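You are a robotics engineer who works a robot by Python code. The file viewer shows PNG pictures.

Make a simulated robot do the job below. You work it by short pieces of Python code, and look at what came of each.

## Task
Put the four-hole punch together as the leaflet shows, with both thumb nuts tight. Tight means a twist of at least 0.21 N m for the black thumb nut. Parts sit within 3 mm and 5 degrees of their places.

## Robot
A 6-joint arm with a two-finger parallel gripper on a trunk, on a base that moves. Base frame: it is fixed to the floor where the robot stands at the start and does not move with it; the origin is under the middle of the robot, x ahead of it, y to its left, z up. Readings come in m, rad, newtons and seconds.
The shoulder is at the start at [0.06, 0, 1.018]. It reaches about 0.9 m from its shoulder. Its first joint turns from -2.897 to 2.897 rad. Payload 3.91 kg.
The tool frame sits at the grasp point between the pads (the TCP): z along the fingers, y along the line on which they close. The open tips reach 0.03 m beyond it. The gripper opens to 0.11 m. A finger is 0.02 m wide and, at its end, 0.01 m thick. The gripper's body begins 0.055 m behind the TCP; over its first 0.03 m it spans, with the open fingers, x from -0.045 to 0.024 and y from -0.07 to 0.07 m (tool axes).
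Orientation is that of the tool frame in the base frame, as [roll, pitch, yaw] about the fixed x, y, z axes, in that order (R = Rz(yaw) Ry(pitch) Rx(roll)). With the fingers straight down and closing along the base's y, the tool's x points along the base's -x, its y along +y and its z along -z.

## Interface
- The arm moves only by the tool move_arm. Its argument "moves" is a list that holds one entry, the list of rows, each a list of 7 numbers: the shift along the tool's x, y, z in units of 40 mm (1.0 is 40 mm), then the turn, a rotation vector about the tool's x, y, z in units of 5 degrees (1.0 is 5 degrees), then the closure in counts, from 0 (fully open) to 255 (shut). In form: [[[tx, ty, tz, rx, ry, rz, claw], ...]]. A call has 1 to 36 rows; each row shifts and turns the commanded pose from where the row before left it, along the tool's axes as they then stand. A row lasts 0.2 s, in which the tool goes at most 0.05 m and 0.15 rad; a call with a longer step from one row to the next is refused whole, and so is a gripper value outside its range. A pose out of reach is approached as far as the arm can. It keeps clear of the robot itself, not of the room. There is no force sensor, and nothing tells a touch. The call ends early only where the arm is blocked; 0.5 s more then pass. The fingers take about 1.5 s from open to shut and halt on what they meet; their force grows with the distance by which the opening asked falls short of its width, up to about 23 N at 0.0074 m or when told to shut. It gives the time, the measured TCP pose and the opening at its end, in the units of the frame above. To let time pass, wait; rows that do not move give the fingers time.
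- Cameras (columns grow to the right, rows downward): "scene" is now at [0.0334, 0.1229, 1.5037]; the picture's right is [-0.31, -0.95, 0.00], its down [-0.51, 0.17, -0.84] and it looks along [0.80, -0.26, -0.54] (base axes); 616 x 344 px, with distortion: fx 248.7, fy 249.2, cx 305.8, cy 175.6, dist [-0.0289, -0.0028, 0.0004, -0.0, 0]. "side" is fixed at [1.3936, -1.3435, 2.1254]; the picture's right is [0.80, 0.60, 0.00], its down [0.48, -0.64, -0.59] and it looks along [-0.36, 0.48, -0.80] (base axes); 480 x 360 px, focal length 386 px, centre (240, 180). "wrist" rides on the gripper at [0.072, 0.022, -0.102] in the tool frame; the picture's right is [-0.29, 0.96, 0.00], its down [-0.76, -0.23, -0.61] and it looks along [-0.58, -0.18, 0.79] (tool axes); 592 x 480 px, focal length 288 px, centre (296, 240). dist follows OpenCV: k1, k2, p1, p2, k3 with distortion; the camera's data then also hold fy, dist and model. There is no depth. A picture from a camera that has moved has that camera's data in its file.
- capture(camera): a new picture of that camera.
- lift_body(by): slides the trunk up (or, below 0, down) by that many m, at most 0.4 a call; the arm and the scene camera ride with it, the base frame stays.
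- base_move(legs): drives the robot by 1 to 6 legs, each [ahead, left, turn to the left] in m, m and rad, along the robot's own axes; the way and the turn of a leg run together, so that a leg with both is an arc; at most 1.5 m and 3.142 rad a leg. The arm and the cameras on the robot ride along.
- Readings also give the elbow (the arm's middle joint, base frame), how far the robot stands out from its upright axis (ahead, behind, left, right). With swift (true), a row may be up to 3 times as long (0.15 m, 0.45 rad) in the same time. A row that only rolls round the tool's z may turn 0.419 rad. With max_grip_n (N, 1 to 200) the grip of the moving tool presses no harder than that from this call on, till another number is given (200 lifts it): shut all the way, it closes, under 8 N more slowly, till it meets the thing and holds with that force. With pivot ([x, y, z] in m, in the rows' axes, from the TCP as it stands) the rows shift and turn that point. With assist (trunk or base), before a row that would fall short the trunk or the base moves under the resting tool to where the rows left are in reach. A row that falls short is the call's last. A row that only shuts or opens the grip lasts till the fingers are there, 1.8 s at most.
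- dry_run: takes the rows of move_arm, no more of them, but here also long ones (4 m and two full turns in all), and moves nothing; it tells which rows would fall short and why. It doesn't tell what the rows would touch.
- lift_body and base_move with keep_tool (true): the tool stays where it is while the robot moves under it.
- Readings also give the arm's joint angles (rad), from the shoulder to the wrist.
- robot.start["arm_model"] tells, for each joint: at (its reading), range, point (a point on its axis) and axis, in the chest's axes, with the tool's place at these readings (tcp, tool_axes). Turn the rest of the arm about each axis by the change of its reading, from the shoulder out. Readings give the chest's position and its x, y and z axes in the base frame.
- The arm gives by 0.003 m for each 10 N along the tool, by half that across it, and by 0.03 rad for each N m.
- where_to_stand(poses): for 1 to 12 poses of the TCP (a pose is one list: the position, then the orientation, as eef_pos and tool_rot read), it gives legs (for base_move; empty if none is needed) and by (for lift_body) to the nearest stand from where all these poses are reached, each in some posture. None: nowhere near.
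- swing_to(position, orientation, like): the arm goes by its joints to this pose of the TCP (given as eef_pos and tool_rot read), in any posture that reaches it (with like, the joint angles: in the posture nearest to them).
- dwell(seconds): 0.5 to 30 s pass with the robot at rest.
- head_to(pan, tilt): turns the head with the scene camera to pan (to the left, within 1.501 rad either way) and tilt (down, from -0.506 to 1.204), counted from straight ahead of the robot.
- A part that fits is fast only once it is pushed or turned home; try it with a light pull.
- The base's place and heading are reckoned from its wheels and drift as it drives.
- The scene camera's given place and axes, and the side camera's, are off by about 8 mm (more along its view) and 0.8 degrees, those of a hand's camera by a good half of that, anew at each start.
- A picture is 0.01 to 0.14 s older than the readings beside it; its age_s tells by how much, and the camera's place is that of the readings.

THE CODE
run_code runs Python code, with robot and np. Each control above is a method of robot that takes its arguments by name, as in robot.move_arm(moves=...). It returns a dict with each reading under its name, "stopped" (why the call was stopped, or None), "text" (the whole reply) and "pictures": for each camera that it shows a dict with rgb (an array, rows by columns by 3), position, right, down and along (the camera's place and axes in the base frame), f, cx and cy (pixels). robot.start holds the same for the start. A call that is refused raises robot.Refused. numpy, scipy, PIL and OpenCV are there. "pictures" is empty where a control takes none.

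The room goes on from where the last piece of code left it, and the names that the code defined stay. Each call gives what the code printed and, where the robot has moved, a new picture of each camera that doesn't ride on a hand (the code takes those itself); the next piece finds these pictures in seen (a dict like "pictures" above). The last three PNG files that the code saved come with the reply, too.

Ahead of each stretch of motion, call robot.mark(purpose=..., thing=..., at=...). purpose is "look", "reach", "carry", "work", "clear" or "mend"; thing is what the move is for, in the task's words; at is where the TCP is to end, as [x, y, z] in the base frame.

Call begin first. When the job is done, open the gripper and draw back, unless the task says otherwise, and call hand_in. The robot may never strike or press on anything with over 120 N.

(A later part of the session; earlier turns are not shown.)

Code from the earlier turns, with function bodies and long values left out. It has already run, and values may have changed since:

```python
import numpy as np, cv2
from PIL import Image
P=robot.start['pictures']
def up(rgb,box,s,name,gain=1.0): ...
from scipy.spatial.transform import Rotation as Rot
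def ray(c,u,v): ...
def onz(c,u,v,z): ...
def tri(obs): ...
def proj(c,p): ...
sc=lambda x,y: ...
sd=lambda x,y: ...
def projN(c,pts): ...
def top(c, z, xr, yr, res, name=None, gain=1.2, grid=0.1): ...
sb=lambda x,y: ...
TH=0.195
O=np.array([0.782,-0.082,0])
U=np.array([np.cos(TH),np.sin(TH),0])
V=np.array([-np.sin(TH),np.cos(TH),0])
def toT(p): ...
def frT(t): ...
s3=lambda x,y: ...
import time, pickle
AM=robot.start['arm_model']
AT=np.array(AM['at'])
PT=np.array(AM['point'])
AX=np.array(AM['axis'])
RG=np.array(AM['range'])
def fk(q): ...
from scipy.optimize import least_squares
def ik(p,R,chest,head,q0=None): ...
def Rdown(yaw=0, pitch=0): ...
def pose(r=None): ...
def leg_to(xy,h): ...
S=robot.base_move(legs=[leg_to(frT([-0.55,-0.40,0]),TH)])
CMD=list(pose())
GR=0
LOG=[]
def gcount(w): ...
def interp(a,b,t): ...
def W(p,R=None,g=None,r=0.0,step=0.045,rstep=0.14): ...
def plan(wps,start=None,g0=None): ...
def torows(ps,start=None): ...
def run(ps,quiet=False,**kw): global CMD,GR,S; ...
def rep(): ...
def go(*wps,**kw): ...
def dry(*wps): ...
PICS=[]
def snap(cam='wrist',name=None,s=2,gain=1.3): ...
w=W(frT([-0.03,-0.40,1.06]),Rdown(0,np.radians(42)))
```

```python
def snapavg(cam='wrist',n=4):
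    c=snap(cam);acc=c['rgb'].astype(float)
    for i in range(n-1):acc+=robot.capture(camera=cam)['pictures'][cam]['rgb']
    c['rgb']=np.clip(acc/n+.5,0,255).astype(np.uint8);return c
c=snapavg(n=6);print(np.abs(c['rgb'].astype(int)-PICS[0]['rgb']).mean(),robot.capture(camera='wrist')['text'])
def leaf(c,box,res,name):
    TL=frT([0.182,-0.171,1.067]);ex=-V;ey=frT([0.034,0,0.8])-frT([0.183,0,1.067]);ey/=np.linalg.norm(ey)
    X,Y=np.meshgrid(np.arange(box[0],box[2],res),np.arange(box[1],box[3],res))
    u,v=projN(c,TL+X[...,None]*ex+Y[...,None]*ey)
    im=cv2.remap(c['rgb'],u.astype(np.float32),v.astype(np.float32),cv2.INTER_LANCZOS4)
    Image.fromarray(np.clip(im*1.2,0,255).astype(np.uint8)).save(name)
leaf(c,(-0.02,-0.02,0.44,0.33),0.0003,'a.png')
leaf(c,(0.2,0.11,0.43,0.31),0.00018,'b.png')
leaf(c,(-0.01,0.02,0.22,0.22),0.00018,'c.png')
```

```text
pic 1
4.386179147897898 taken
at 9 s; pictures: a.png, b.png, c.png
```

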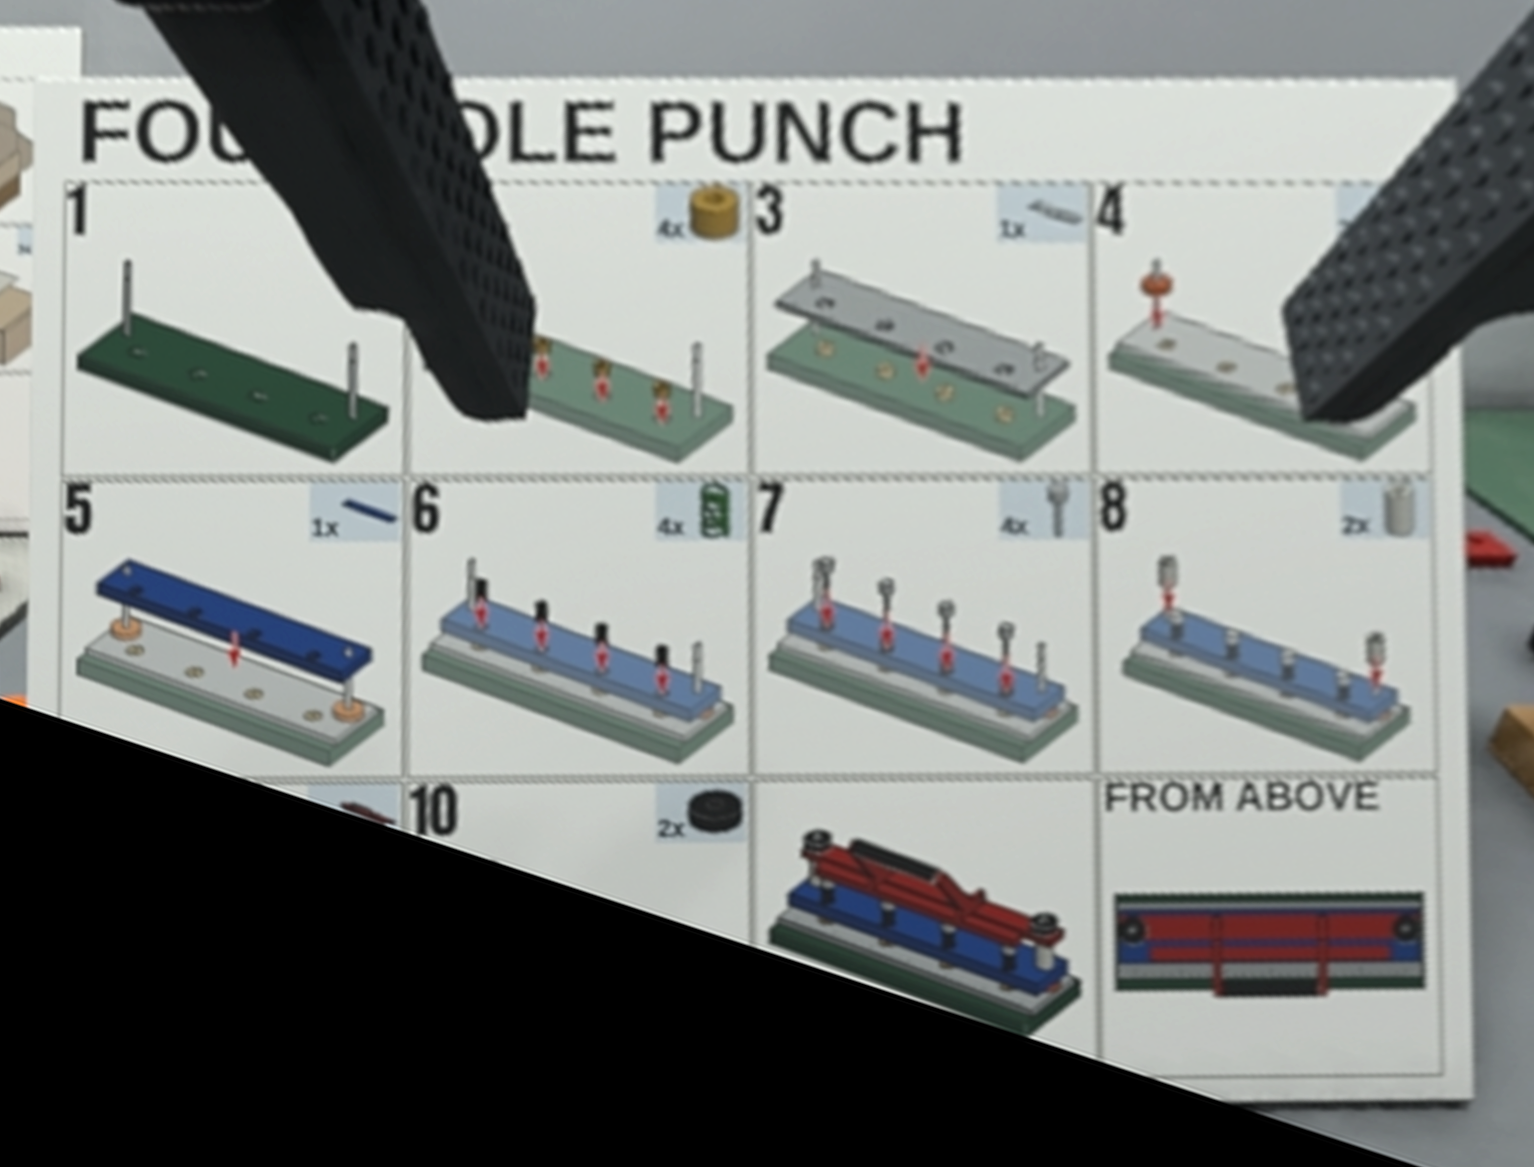

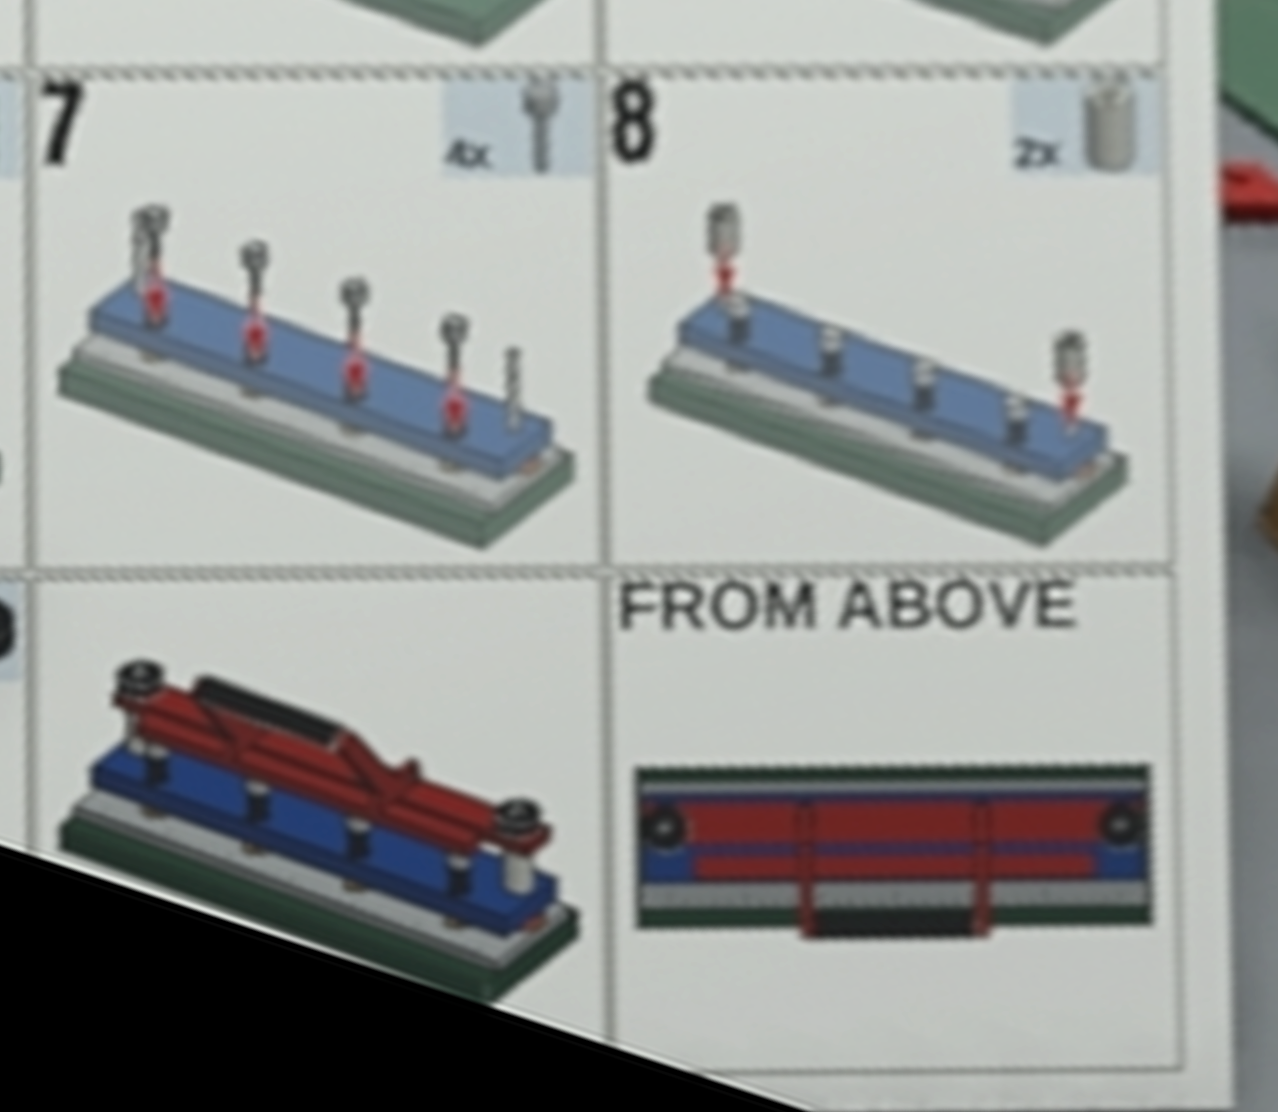

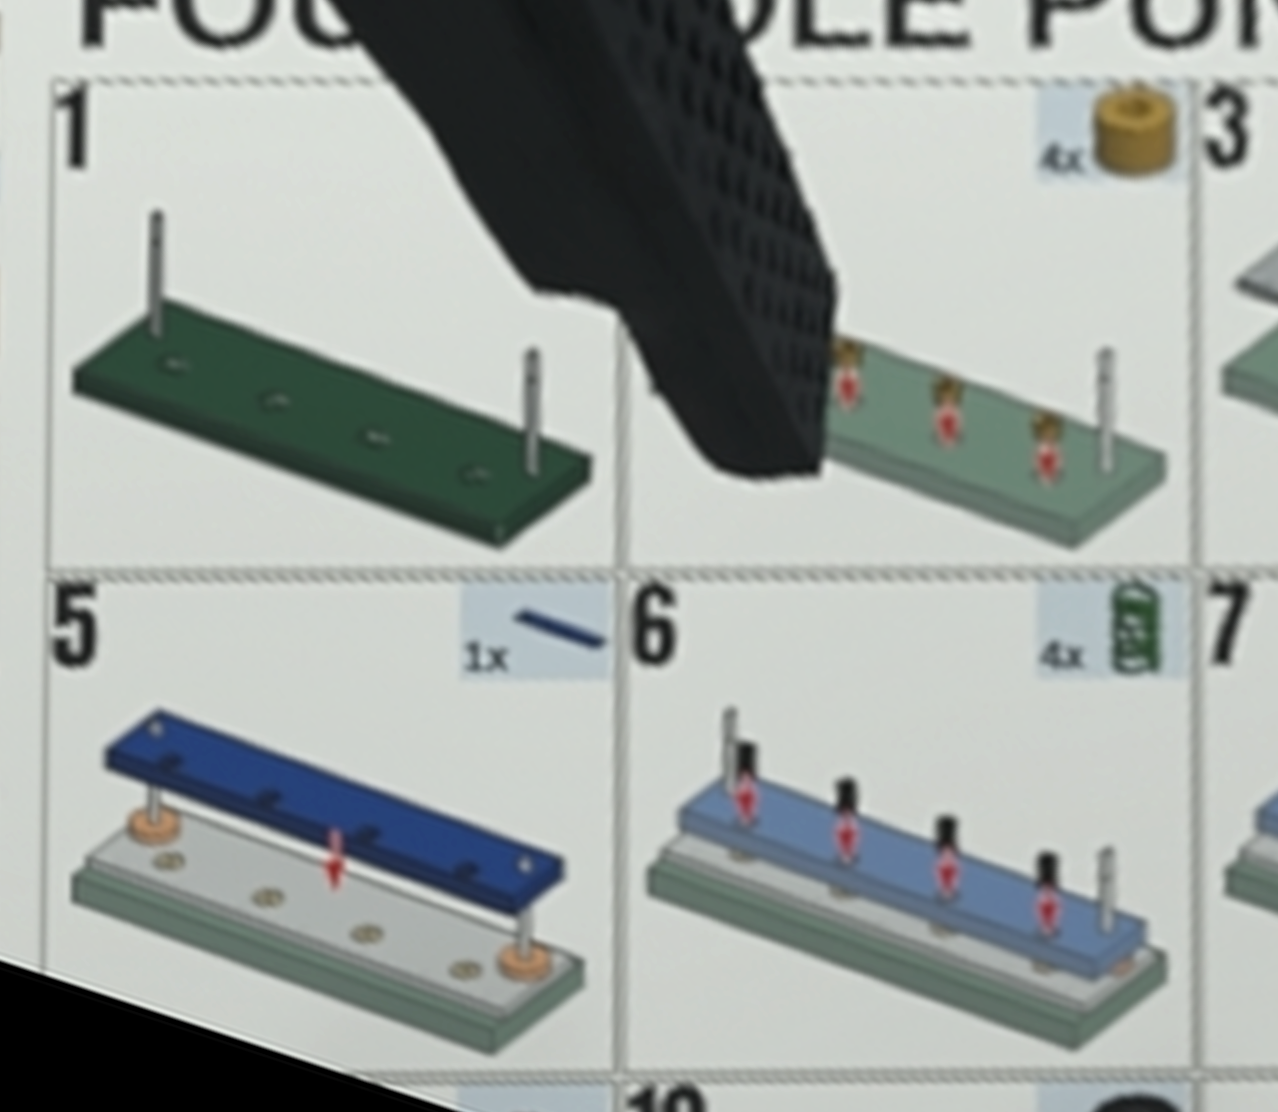

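```python
cs=snapavg('side',6);ch=snapavg('scene',6)
print(S['text'])
def chestpts(r=None):
    r=r or S
    Rc=np.array(r['chest axes']).T
    return (Rc@fk(np.array(r['joint angles']))[2].T).T+r['chest position']
im=cs['rgb'].copy();s=7;x0,y0=120,0
big=np.clip(cv2.resize(im[0:170,120:300],None,fx=s,fy=s,interpolation=cv2.INTER_CUBIC)*2.0,0,255).astype(np.uint8)
for p_ in list(chestpts())+[pose()[0]]:
    u,v=proj(cs,p_);d=(p_-cs['position'])@cs['along']
    cv2.circle(big,(int((u-x0+.5)*s),int((v-y0+.5)*s)),int(0.05*cs['f']/d*s),(255,255,0),1)
Image.fromarray(big).save('a.png')
up(ch['rgb'],(200,130,480,330),5,'b.png',2)
leaf(ch,(-0.02,-0.02,0.44,0.33),0.0005,'c.png')
```

```text
pic 2
pic 3
time_s: 8.8
eef_pos: [0.8281, -0.4828, 1.064]
tool_rot: [-3.138, 0.719, -2.952]
opening: 0.11
joint angles: [0.045, 0.431, 0.0, 1.963, 0.759, 0.037, -0.789]
elbow: [0.4918, -0.5411, 1.4878]
out of reach, approached as far as the arm can: row 9 (row 9: the arm can't take that pose from this posture; short by 0.004 m and 0.017 rad)
joints allow a turn about the tool's z of: [4.538, -2.443]
trunk travel left (down, up): [-0.582, 0.008]
robot x, y, heading: [0.3078, -0.5715, 0.199]
stands out: [0.554, 0.296, 0.296, 0.296]
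chest position: [0.3091, -0.569, 1.1422]
chest axes: [[0.9807, 0.1958, -0.0005], [-0.1958, 0.9807, -0.0004], [0.0004, 0.0005, 1.0]]
head pan, tilt: [-0.311, 0.571]
at 9 s; pictures: a.png, b.png, c.png
```

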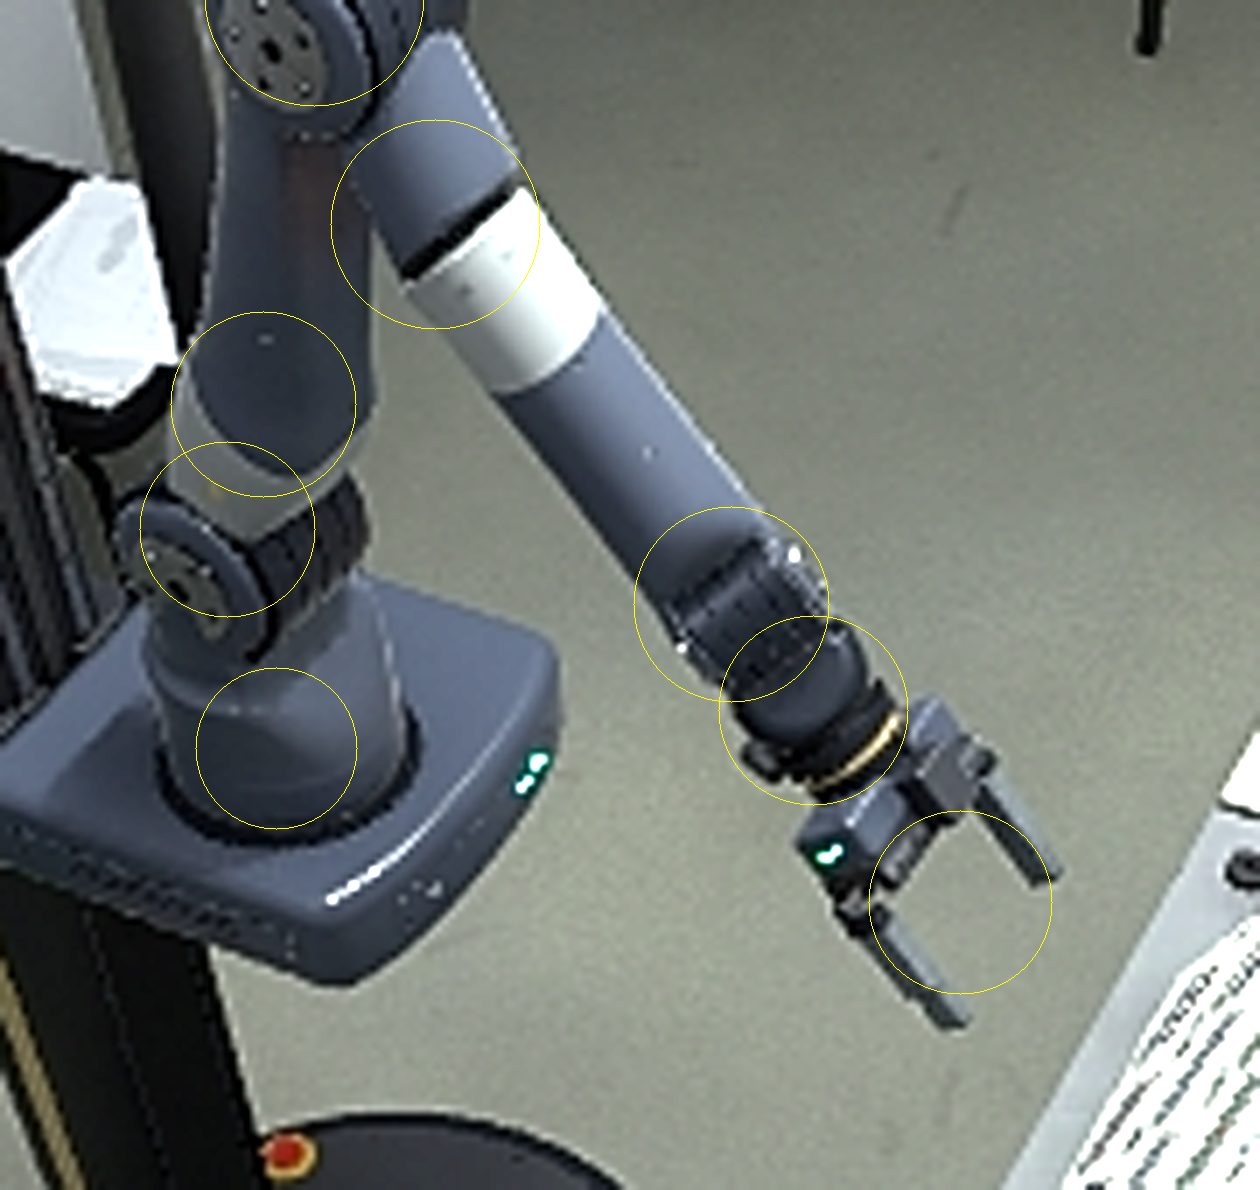

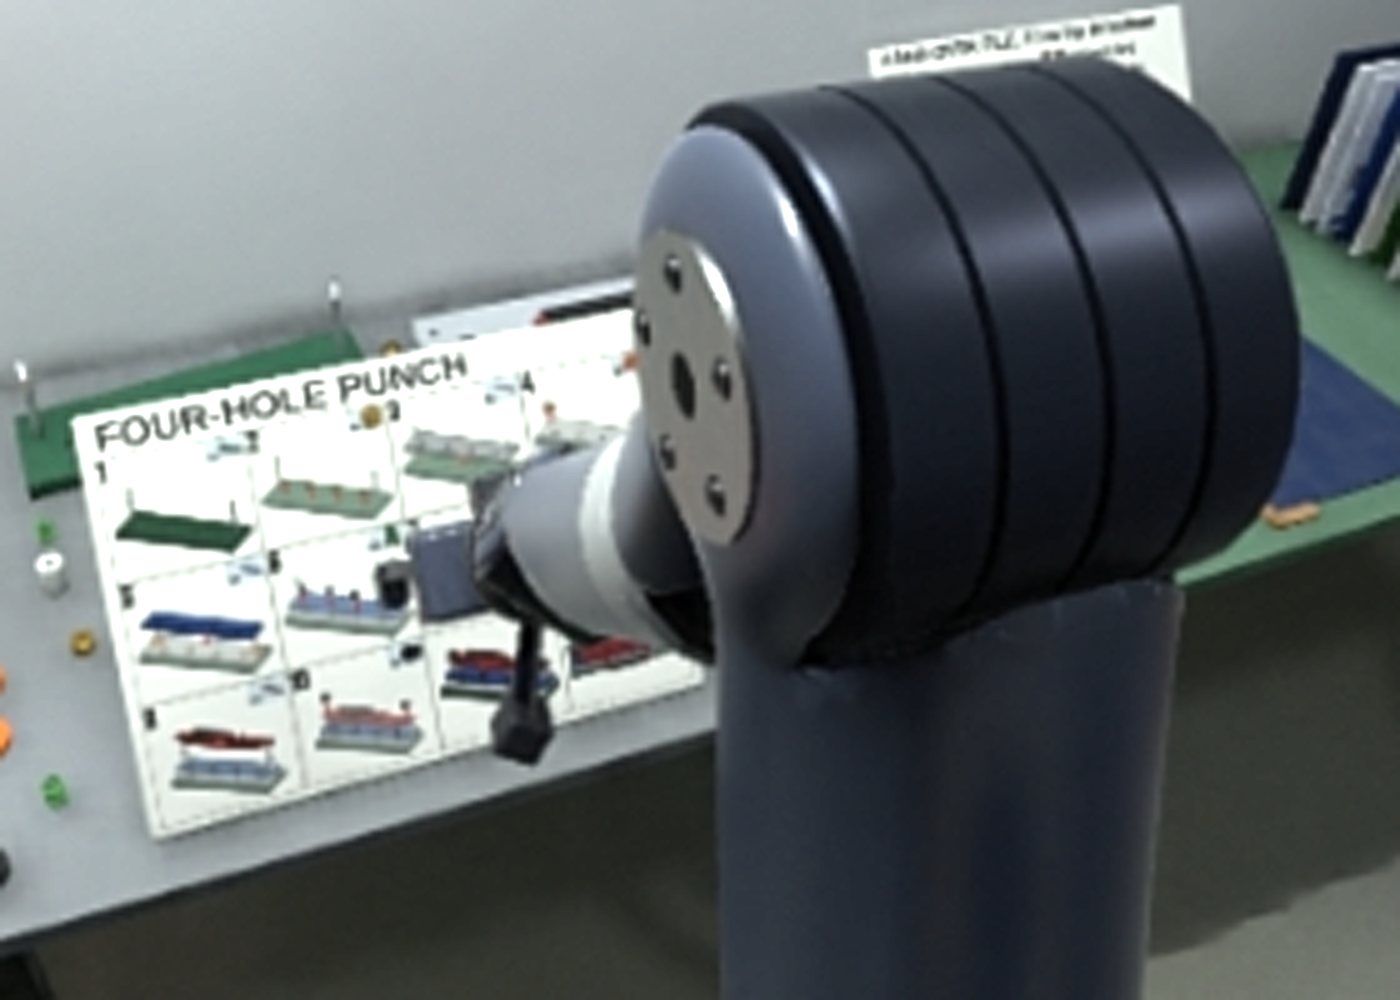

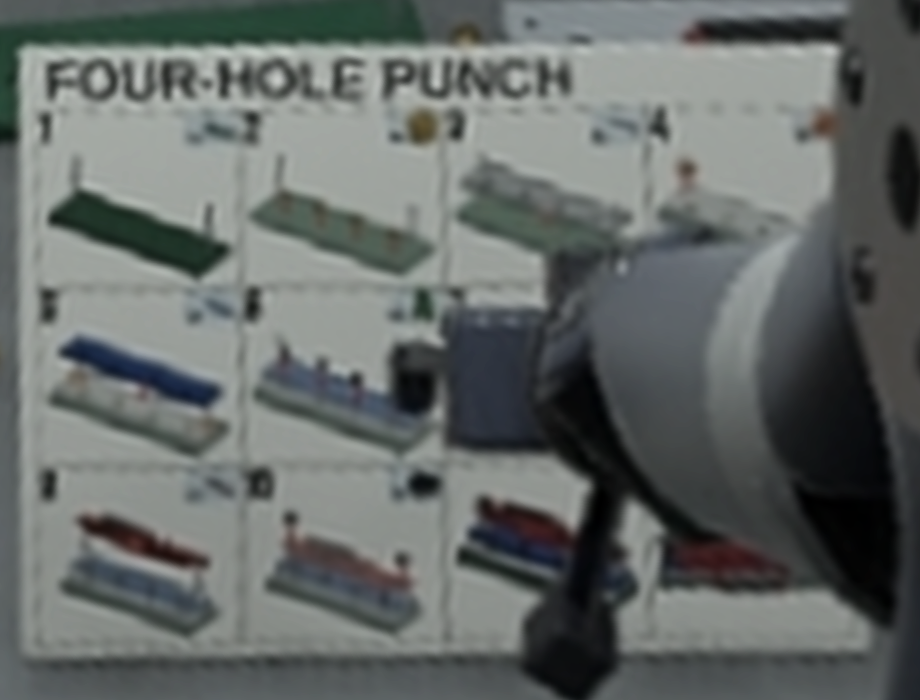

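```python
CMD=list(pose())
w=W(frT([-0.10,-0.30,1.16]),Rdown(0,0))
dry(w)
robot.mark(purpose='reach',thing='brass die',at=list(frT([0.28,-0.28,1.16])))
go(w)
print(toT([*S['robot x, y, heading'][:2],0]))
S=robot.base_move(legs=[leg_to(frT([-0.18,-0.385,0]),TH)]);print(S['text'])
print(toT([*S['robot x, y, heading'][:2],0]),toT(S['eef_pos']))
time.sleep(0.5)
c=snapavg();up(c['rgb'],(0,0,592,480),2.5,'a.png',1.3)
```

```text
7 every row is in reach
t 10.9 T [-0.1006 -0.3004  1.1599] err mm [-0.6 -0.4 -0.1] rot deg [ 0.07 -0.16 -0.08] open 0.11 q [-0.211, 0.346, 0.0, 1.531, 0.0, 1.262, 0.215] chestz 1.1415
[-0.5601 -0.3883  0.    ]
time_s: 13.5
eef_pos: [1.1048, -0.3227, 1.1597]
tool_rot: [3.139, 0.003, -2.946]
opening: 0.11
joint angles: [-0.211, 0.346, 0.0, 1.532, 0.002, 1.26, 0.213]
elbow: [0.8199, -0.4434, 1.4946]
trunk travel left (down, up): [-0.582, 0.008]
robot x, y, heading: [0.6732, -0.4968, 0.195]
stands out: [0.504, 0.296, 0.296, 0.296]
chest position: [0.6727, -0.4954, 1.1419]
chest axes: [[0.9804, 0.1972, -0.0006], [-0.1972, 0.9804, -0.0006], [0.0005, 0.0007, 1.0]]
head pan, tilt: [-0.311, 0.571]
[-0.1871 -0.3859  0.    ] [ 0.27   -0.2987  1.1597]
pic 4
at 13 s; pictures: scene, side, a.png
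```

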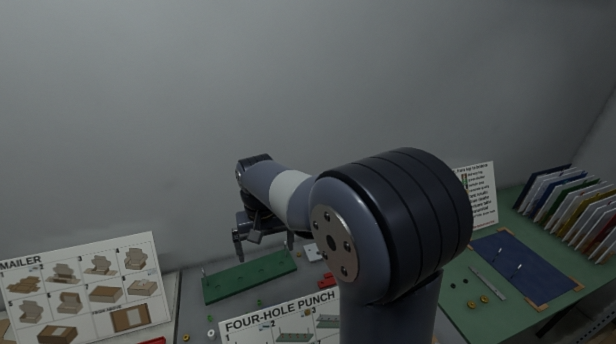

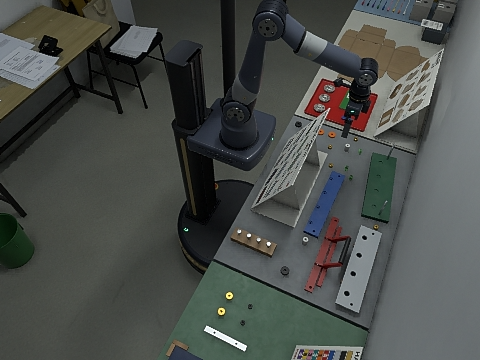

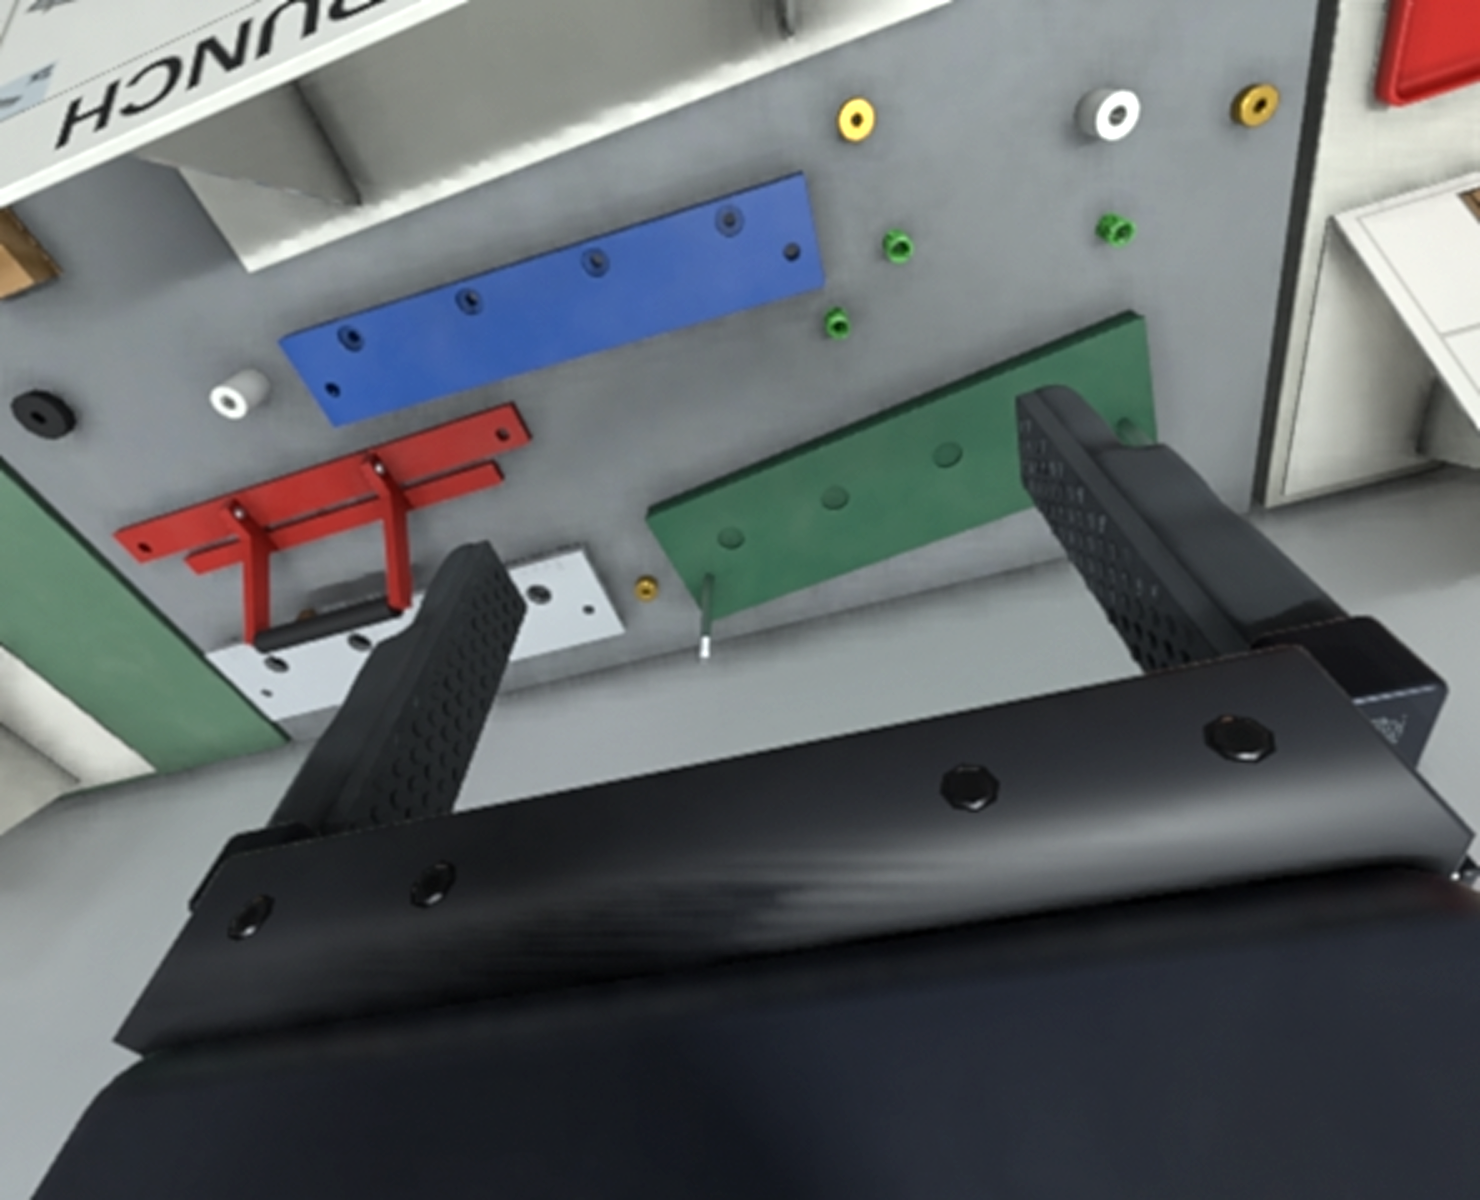

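```python
robot.mark(purpose='look',thing='four-hole punch parts',at=list(pose()[0]))
S=robot.head_to(pan=0.0,tilt=1.0)
CMD=list(pose())
print(S['text'])
def topT(c,z,ur,vr,res,name=None,gain=1.3,grid=0.05):
    us=np.arange(ur[1],ur[0],-res);vs=np.arange(vr[1],vr[0],-res)
    A,B=np.meshgrid(us,vs,indexing='ij')
    u,v=projN(c,O+A[...,None]*U+B[...,None]*V+np.array([0,0,z]))
    im=cv2.remap(c['rgb'],u.astype(np.float32),v.astype(np.float32),cv2.INTER_CUBIC)
    im=np.clip(im*float(gain),0,255).astype(np.uint8)
    if grid:
        for x in np.arange(np.ceil(ur[0]/grid)*grid,ur[1],grid):
            r=int(round((ur[1]-x)/res));im[min(r,len(us)-1),::5]=(255,255,0);cv2.putText(im,'%.3f'%x,(2,r-2),0,0.4,(255,255,0),1)
        for y in np.arange(np.ceil(vr[0]/grid)*grid,vr[1],grid):
            r=int(round((vr[1]-y)/res));im[::5,min(r,len(vs)-1)]=(255,255,0);cv2.putText(im,'%.3f'%y,(r+2,12),0,0.4,(255,255,0),1)
    if name:Image.fromarray(im).save(name)
    return im
c4=PICS[4]
topT(c4,0.812,(0.1,0.62),(-0.86,0.04),0.0006,'a.png')
ch=snapavg('scene',6);up(ch['rgb'],(150,80,450,320),5,'b.png',1.6)
p,R=c4['tool'];Rc=np.array([c4['right'],c4['down'],c4['along']]).T
print(R.T@(c4['position']-p),R.T@Rc)
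p,R=PICS[1]['tool'];c=PICS[1];Rc=np.array([c['right'],c['down'],c['along']]).T
print(R.T@(c['position']-p),R.T@Rc)
```

```text
time_s: 14.8
eef_pos: [1.1045, -0.3227, 1.1599]
tool_rot: [3.139, 0.003, -2.946]
opening: 0.11
joint angles: [-0.211, 0.346, 0.0, 1.532, 0.002, 1.26, 0.213]
elbow: [0.8197, -0.4495, 1.4928]
trunk travel left (down, up): [-0.582, 0.008]
robot x, y, heading: [0.6731, -0.4968, 0.195]
stands out: [0.504, 0.296, 0.296, 0.296]
chest position: [0.6725, -0.4955, 1.1419]
chest axes: [[0.9804, 0.1972, -0.0005], [-0.1972, 0.9804, -0.0006], [0.0004, 0.0007, 1.0]]
head pan, tilt: [0.002, 1.0]
pic 5
[ 0.0702  0.0231 -0.1026] [[-0.29   -0.7601 -0.5815]
 [ 0.957  -0.2294 -0.1776]
 [ 0.0016 -0.608   0.794 ]]
[ 0.072   0.0217 -0.1012] [[-0.2883 -0.7608 -0.5814]
 [ 0.9575 -0.2311 -0.1725]
 [-0.0032 -0.6064  0.7951]]
at 15 s; pictures: scene, side, a.png, b.png
```

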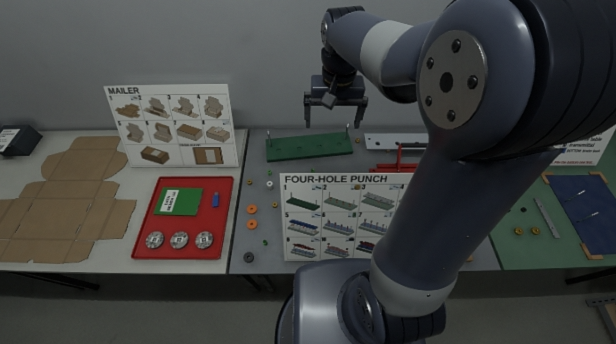

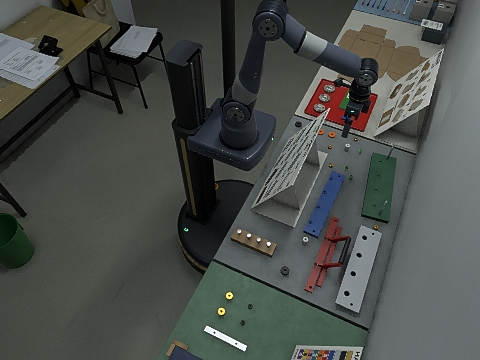

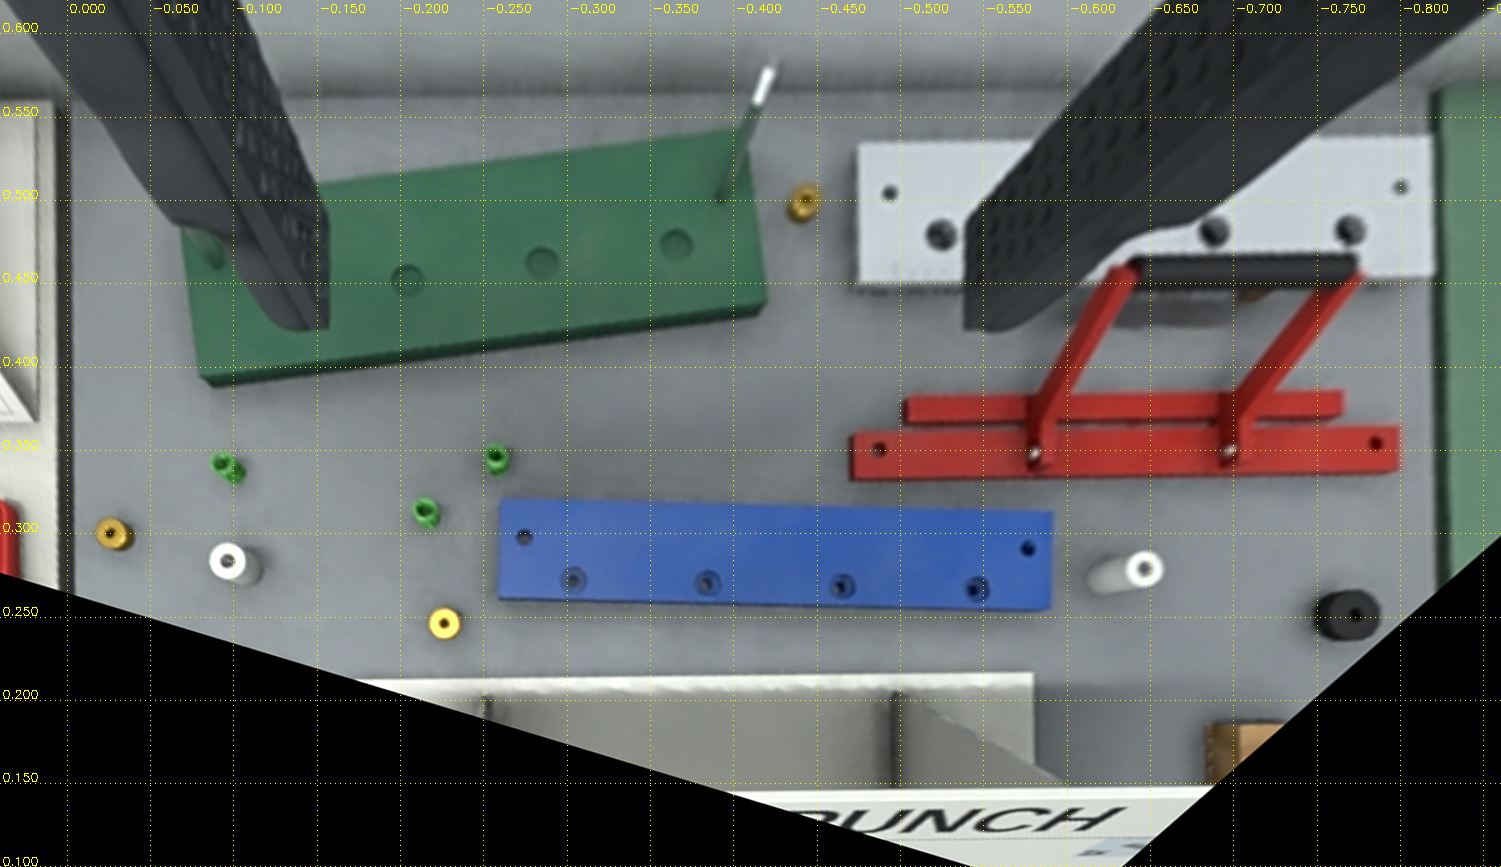

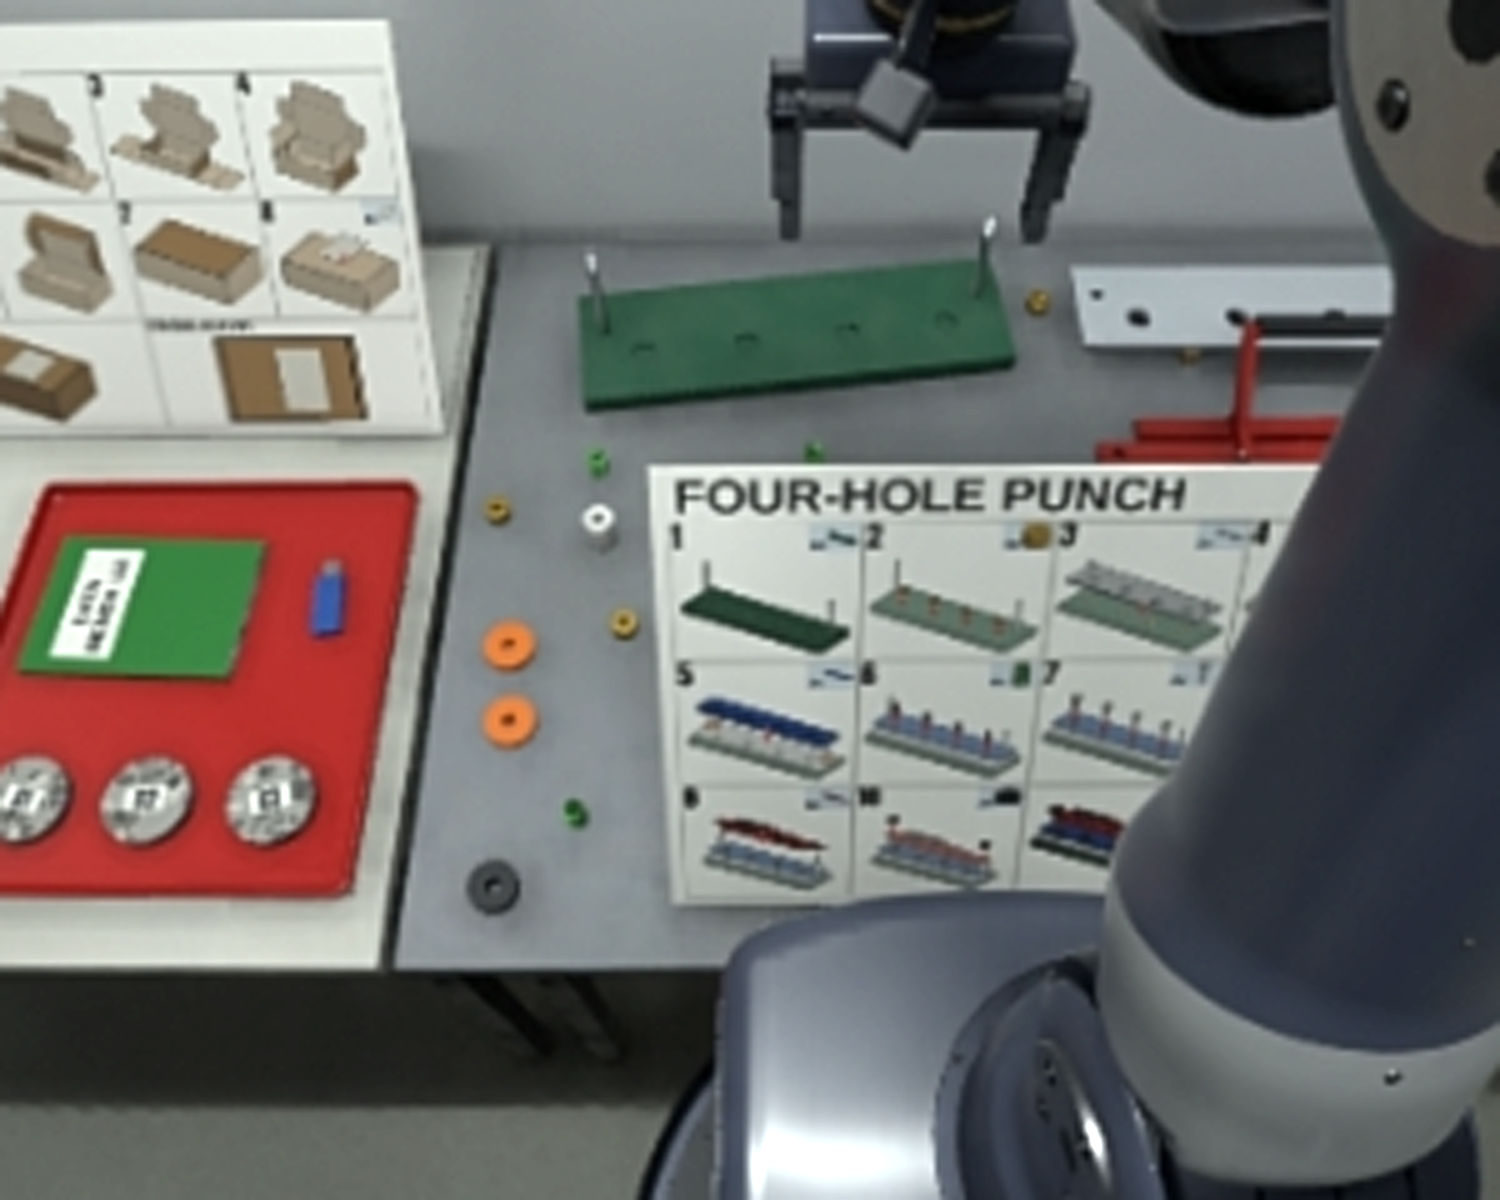

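```python
r=robot.capture(camera='wrist');print(r.keys())
print(robot.dry_run(moves=[[[0,0,0,0,0,0,0]]]).keys())
c4['tool']=pose()
# nominal hand-eye from the given data (mean)
Hs=[];ts=[]
for c,(p,R) in [(P['wrist'],pose(robot.start)),(PICS[1],PICS[1]['tool']),(c4,c4['tool']),(r['pictures']['wrist'],pose())]:
    Rc=np.array([c['right'],c['down'],c['along']]).T;Hs.append(R.T@Rc);ts.append(R.T@(c['position']-p));print(ts[-1],Hs[-1].ravel())
HR0=Rot.from_matrix(Hs).mean().as_matrix();Ht0=np.array([0.072,0.022,-0.102])
toolcam=dict(position=Ht0,right=HR0[:,0],down=HR0[:,1],along=HR0[:,2],f=288.5,cx=296.,cy=240.)
for pt in [(.01,.055,.03),(-.01,.055,.03),(.01,-.055,.03),(-.01,-.055,.03),(.024,.06,-.055),(.024,-.06,-.055)]:print(pt,proj(toolcam,pt))
def onx(c,u,v,x):
    o,d=ray(c,u,v);return o+d*(x-o[0])/d[0]
for p_ in [(1298,647),(238,850),(1470,830),(115,1040),(1447,688),(190,905)]:print(p_,onx(toolcam,p_[0]/2.5,p_[1]/2.5,0.024))
sh=lambda x,y:(ch,150+(x+.5)/5-.5,80+(y+.5)/5-.5)
w4=lambda x,y:(c4,(x+.5)/2.5-.5,(y+.5)/2.5-.5)
print('TL',toT(onz(*sh(648,465),1.067)),'BL',toT(onz(*sh(674,905),0.803)),'mailerTR',toT(onz(*sh(388,20),1.067)),'mailer BR',toT(onz(*sh(443,432),0.803)),toT(onz(*w4(1335,215),0.803)))
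print('top edge',toT(onz(*w4(0,205),1.067)),toT(onz(*w4(460,0),1.067)))
print('back edge',toT(onz(*sh(600,243),0.8)),toT(onz(*w4(800,625),0.8)),toT(onz(*w4(290,742),0.8)))
print('stud',[(toT(a),b) for a,b in [tri([sh(990,220),w4(705,655)]),tri([sh(982,295),w4(708,578)]),tri([sh(1015,355),w4(648,517)]),tri([sh(597,518),w4(1117,115)])]])
for p_ in [(170,335),(330,275),(540,195)]:print(toT(onz(*s3(*p_),0)))
up(c4['rgb'],(170,195,240,265),14,'a.png',2.0);up(c4['rgb'],(390,135,460,205),14,'b.png',2.0)
up(P['scene']['rgb'],(230,170,420,290),7,'c.png',4)
```

```text
dict_keys(['stopped', 'text', 'taken', 'pictures'])
dict_keys(['stopped', 'text', 'every row is in reach', 'pictures'])
[ 0.0725  0.0213 -0.1016] [-0.2901 -0.7591 -0.5826  0.957  -0.2304 -0.1764 -0.0003 -0.6088  0.7933]
[ 0.072   0.0217 -0.1012] [-0.2883 -0.7608 -0.5814  0.9575 -0.2311 -0.1725 -0.0032 -0.6064  0.7951]
[ 0.0699  0.023  -0.1024] [-0.29   -0.7601 -0.5815  0.957  -0.2294 -0.1776  0.0016 -0.608   0.794 ]
[ 0.0702  0.023  -0.1025] [-0.29   -0.7598 -0.5819  0.957  -0.2293 -0.1775  0.0015 -0.6083  0.7937]
(0.01, 0.055, 0.03) [401.785  153.0435]
(-0.01, 0.055, 0.03) [404.7856 189.8286]
(0.01, -0.055, 0.03) [191.8455 211.2158]
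(-0.01, -0.055, 0.03) [209.207  239.6368]
(0.024, 0.06, -0.055) [543.653  235.8927]
(0.024, -0.06, -0.055) [ 62.146  336.9357]
(1298, 647) [ 0.024   0.0528 -0.0597]
(238, 850) [ 0.024  -0.0467 -0.0585]
(1470, 830) [ 0.024   0.0529 -0.0762]
(115, 1040) [ 0.024  -0.0472 -0.0764]
(1447, 688) [ 0.024   0.0588 -0.066 ]
(190, 905) [ 0.024  -0.0486 -0.0642]
TL [ 0.172  -0.1627  1.067 ] BL [ 0.0204 -0.1644  0.803 ] mailerTR [0.5225 0.0318 1.067 ] mailer BR [0.3751 0.0323 0.803 ] [0.3708 0.0268 0.803 ]
top edge [ 0.1772 -0.4542  1.067 ] [ 0.1755 -0.3292  1.067 ]
back edge [ 0.5756 -0.072   0.8   ] [ 0.5786 -0.3383  0.8   ] [ 0.5775 -0.8367  0.8   ]
stud [(array([ 0.4749, -0.3809,  0.933 ]), [np.float64(0.000837437645148575), np.float64(0.0008374376451485672)]), (array([ 0.4881, -0.3881,  0.8343]), [np.float64(0.0008936413620440164), np.float64(0.0008936413620440944)]), (array([ 0.4237, -0.4084,  0.8398]), [np.float64(0.00022218795632837827), np.float64(0.00022218795632840527)]), (array([ 0.2819, -0.1001,  0.8278]), [np.float64(0.0027063186783723154), np.float64(0.002706318678372319)])]
[ 0.6036  0.0562 -0.    ]
[ 0.5888 -0.4029  0.    ]
[ 0.5664 -1.1554  0.    ]
at 15 s; pictures: scene, side, a.png, b.png, c.png
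```

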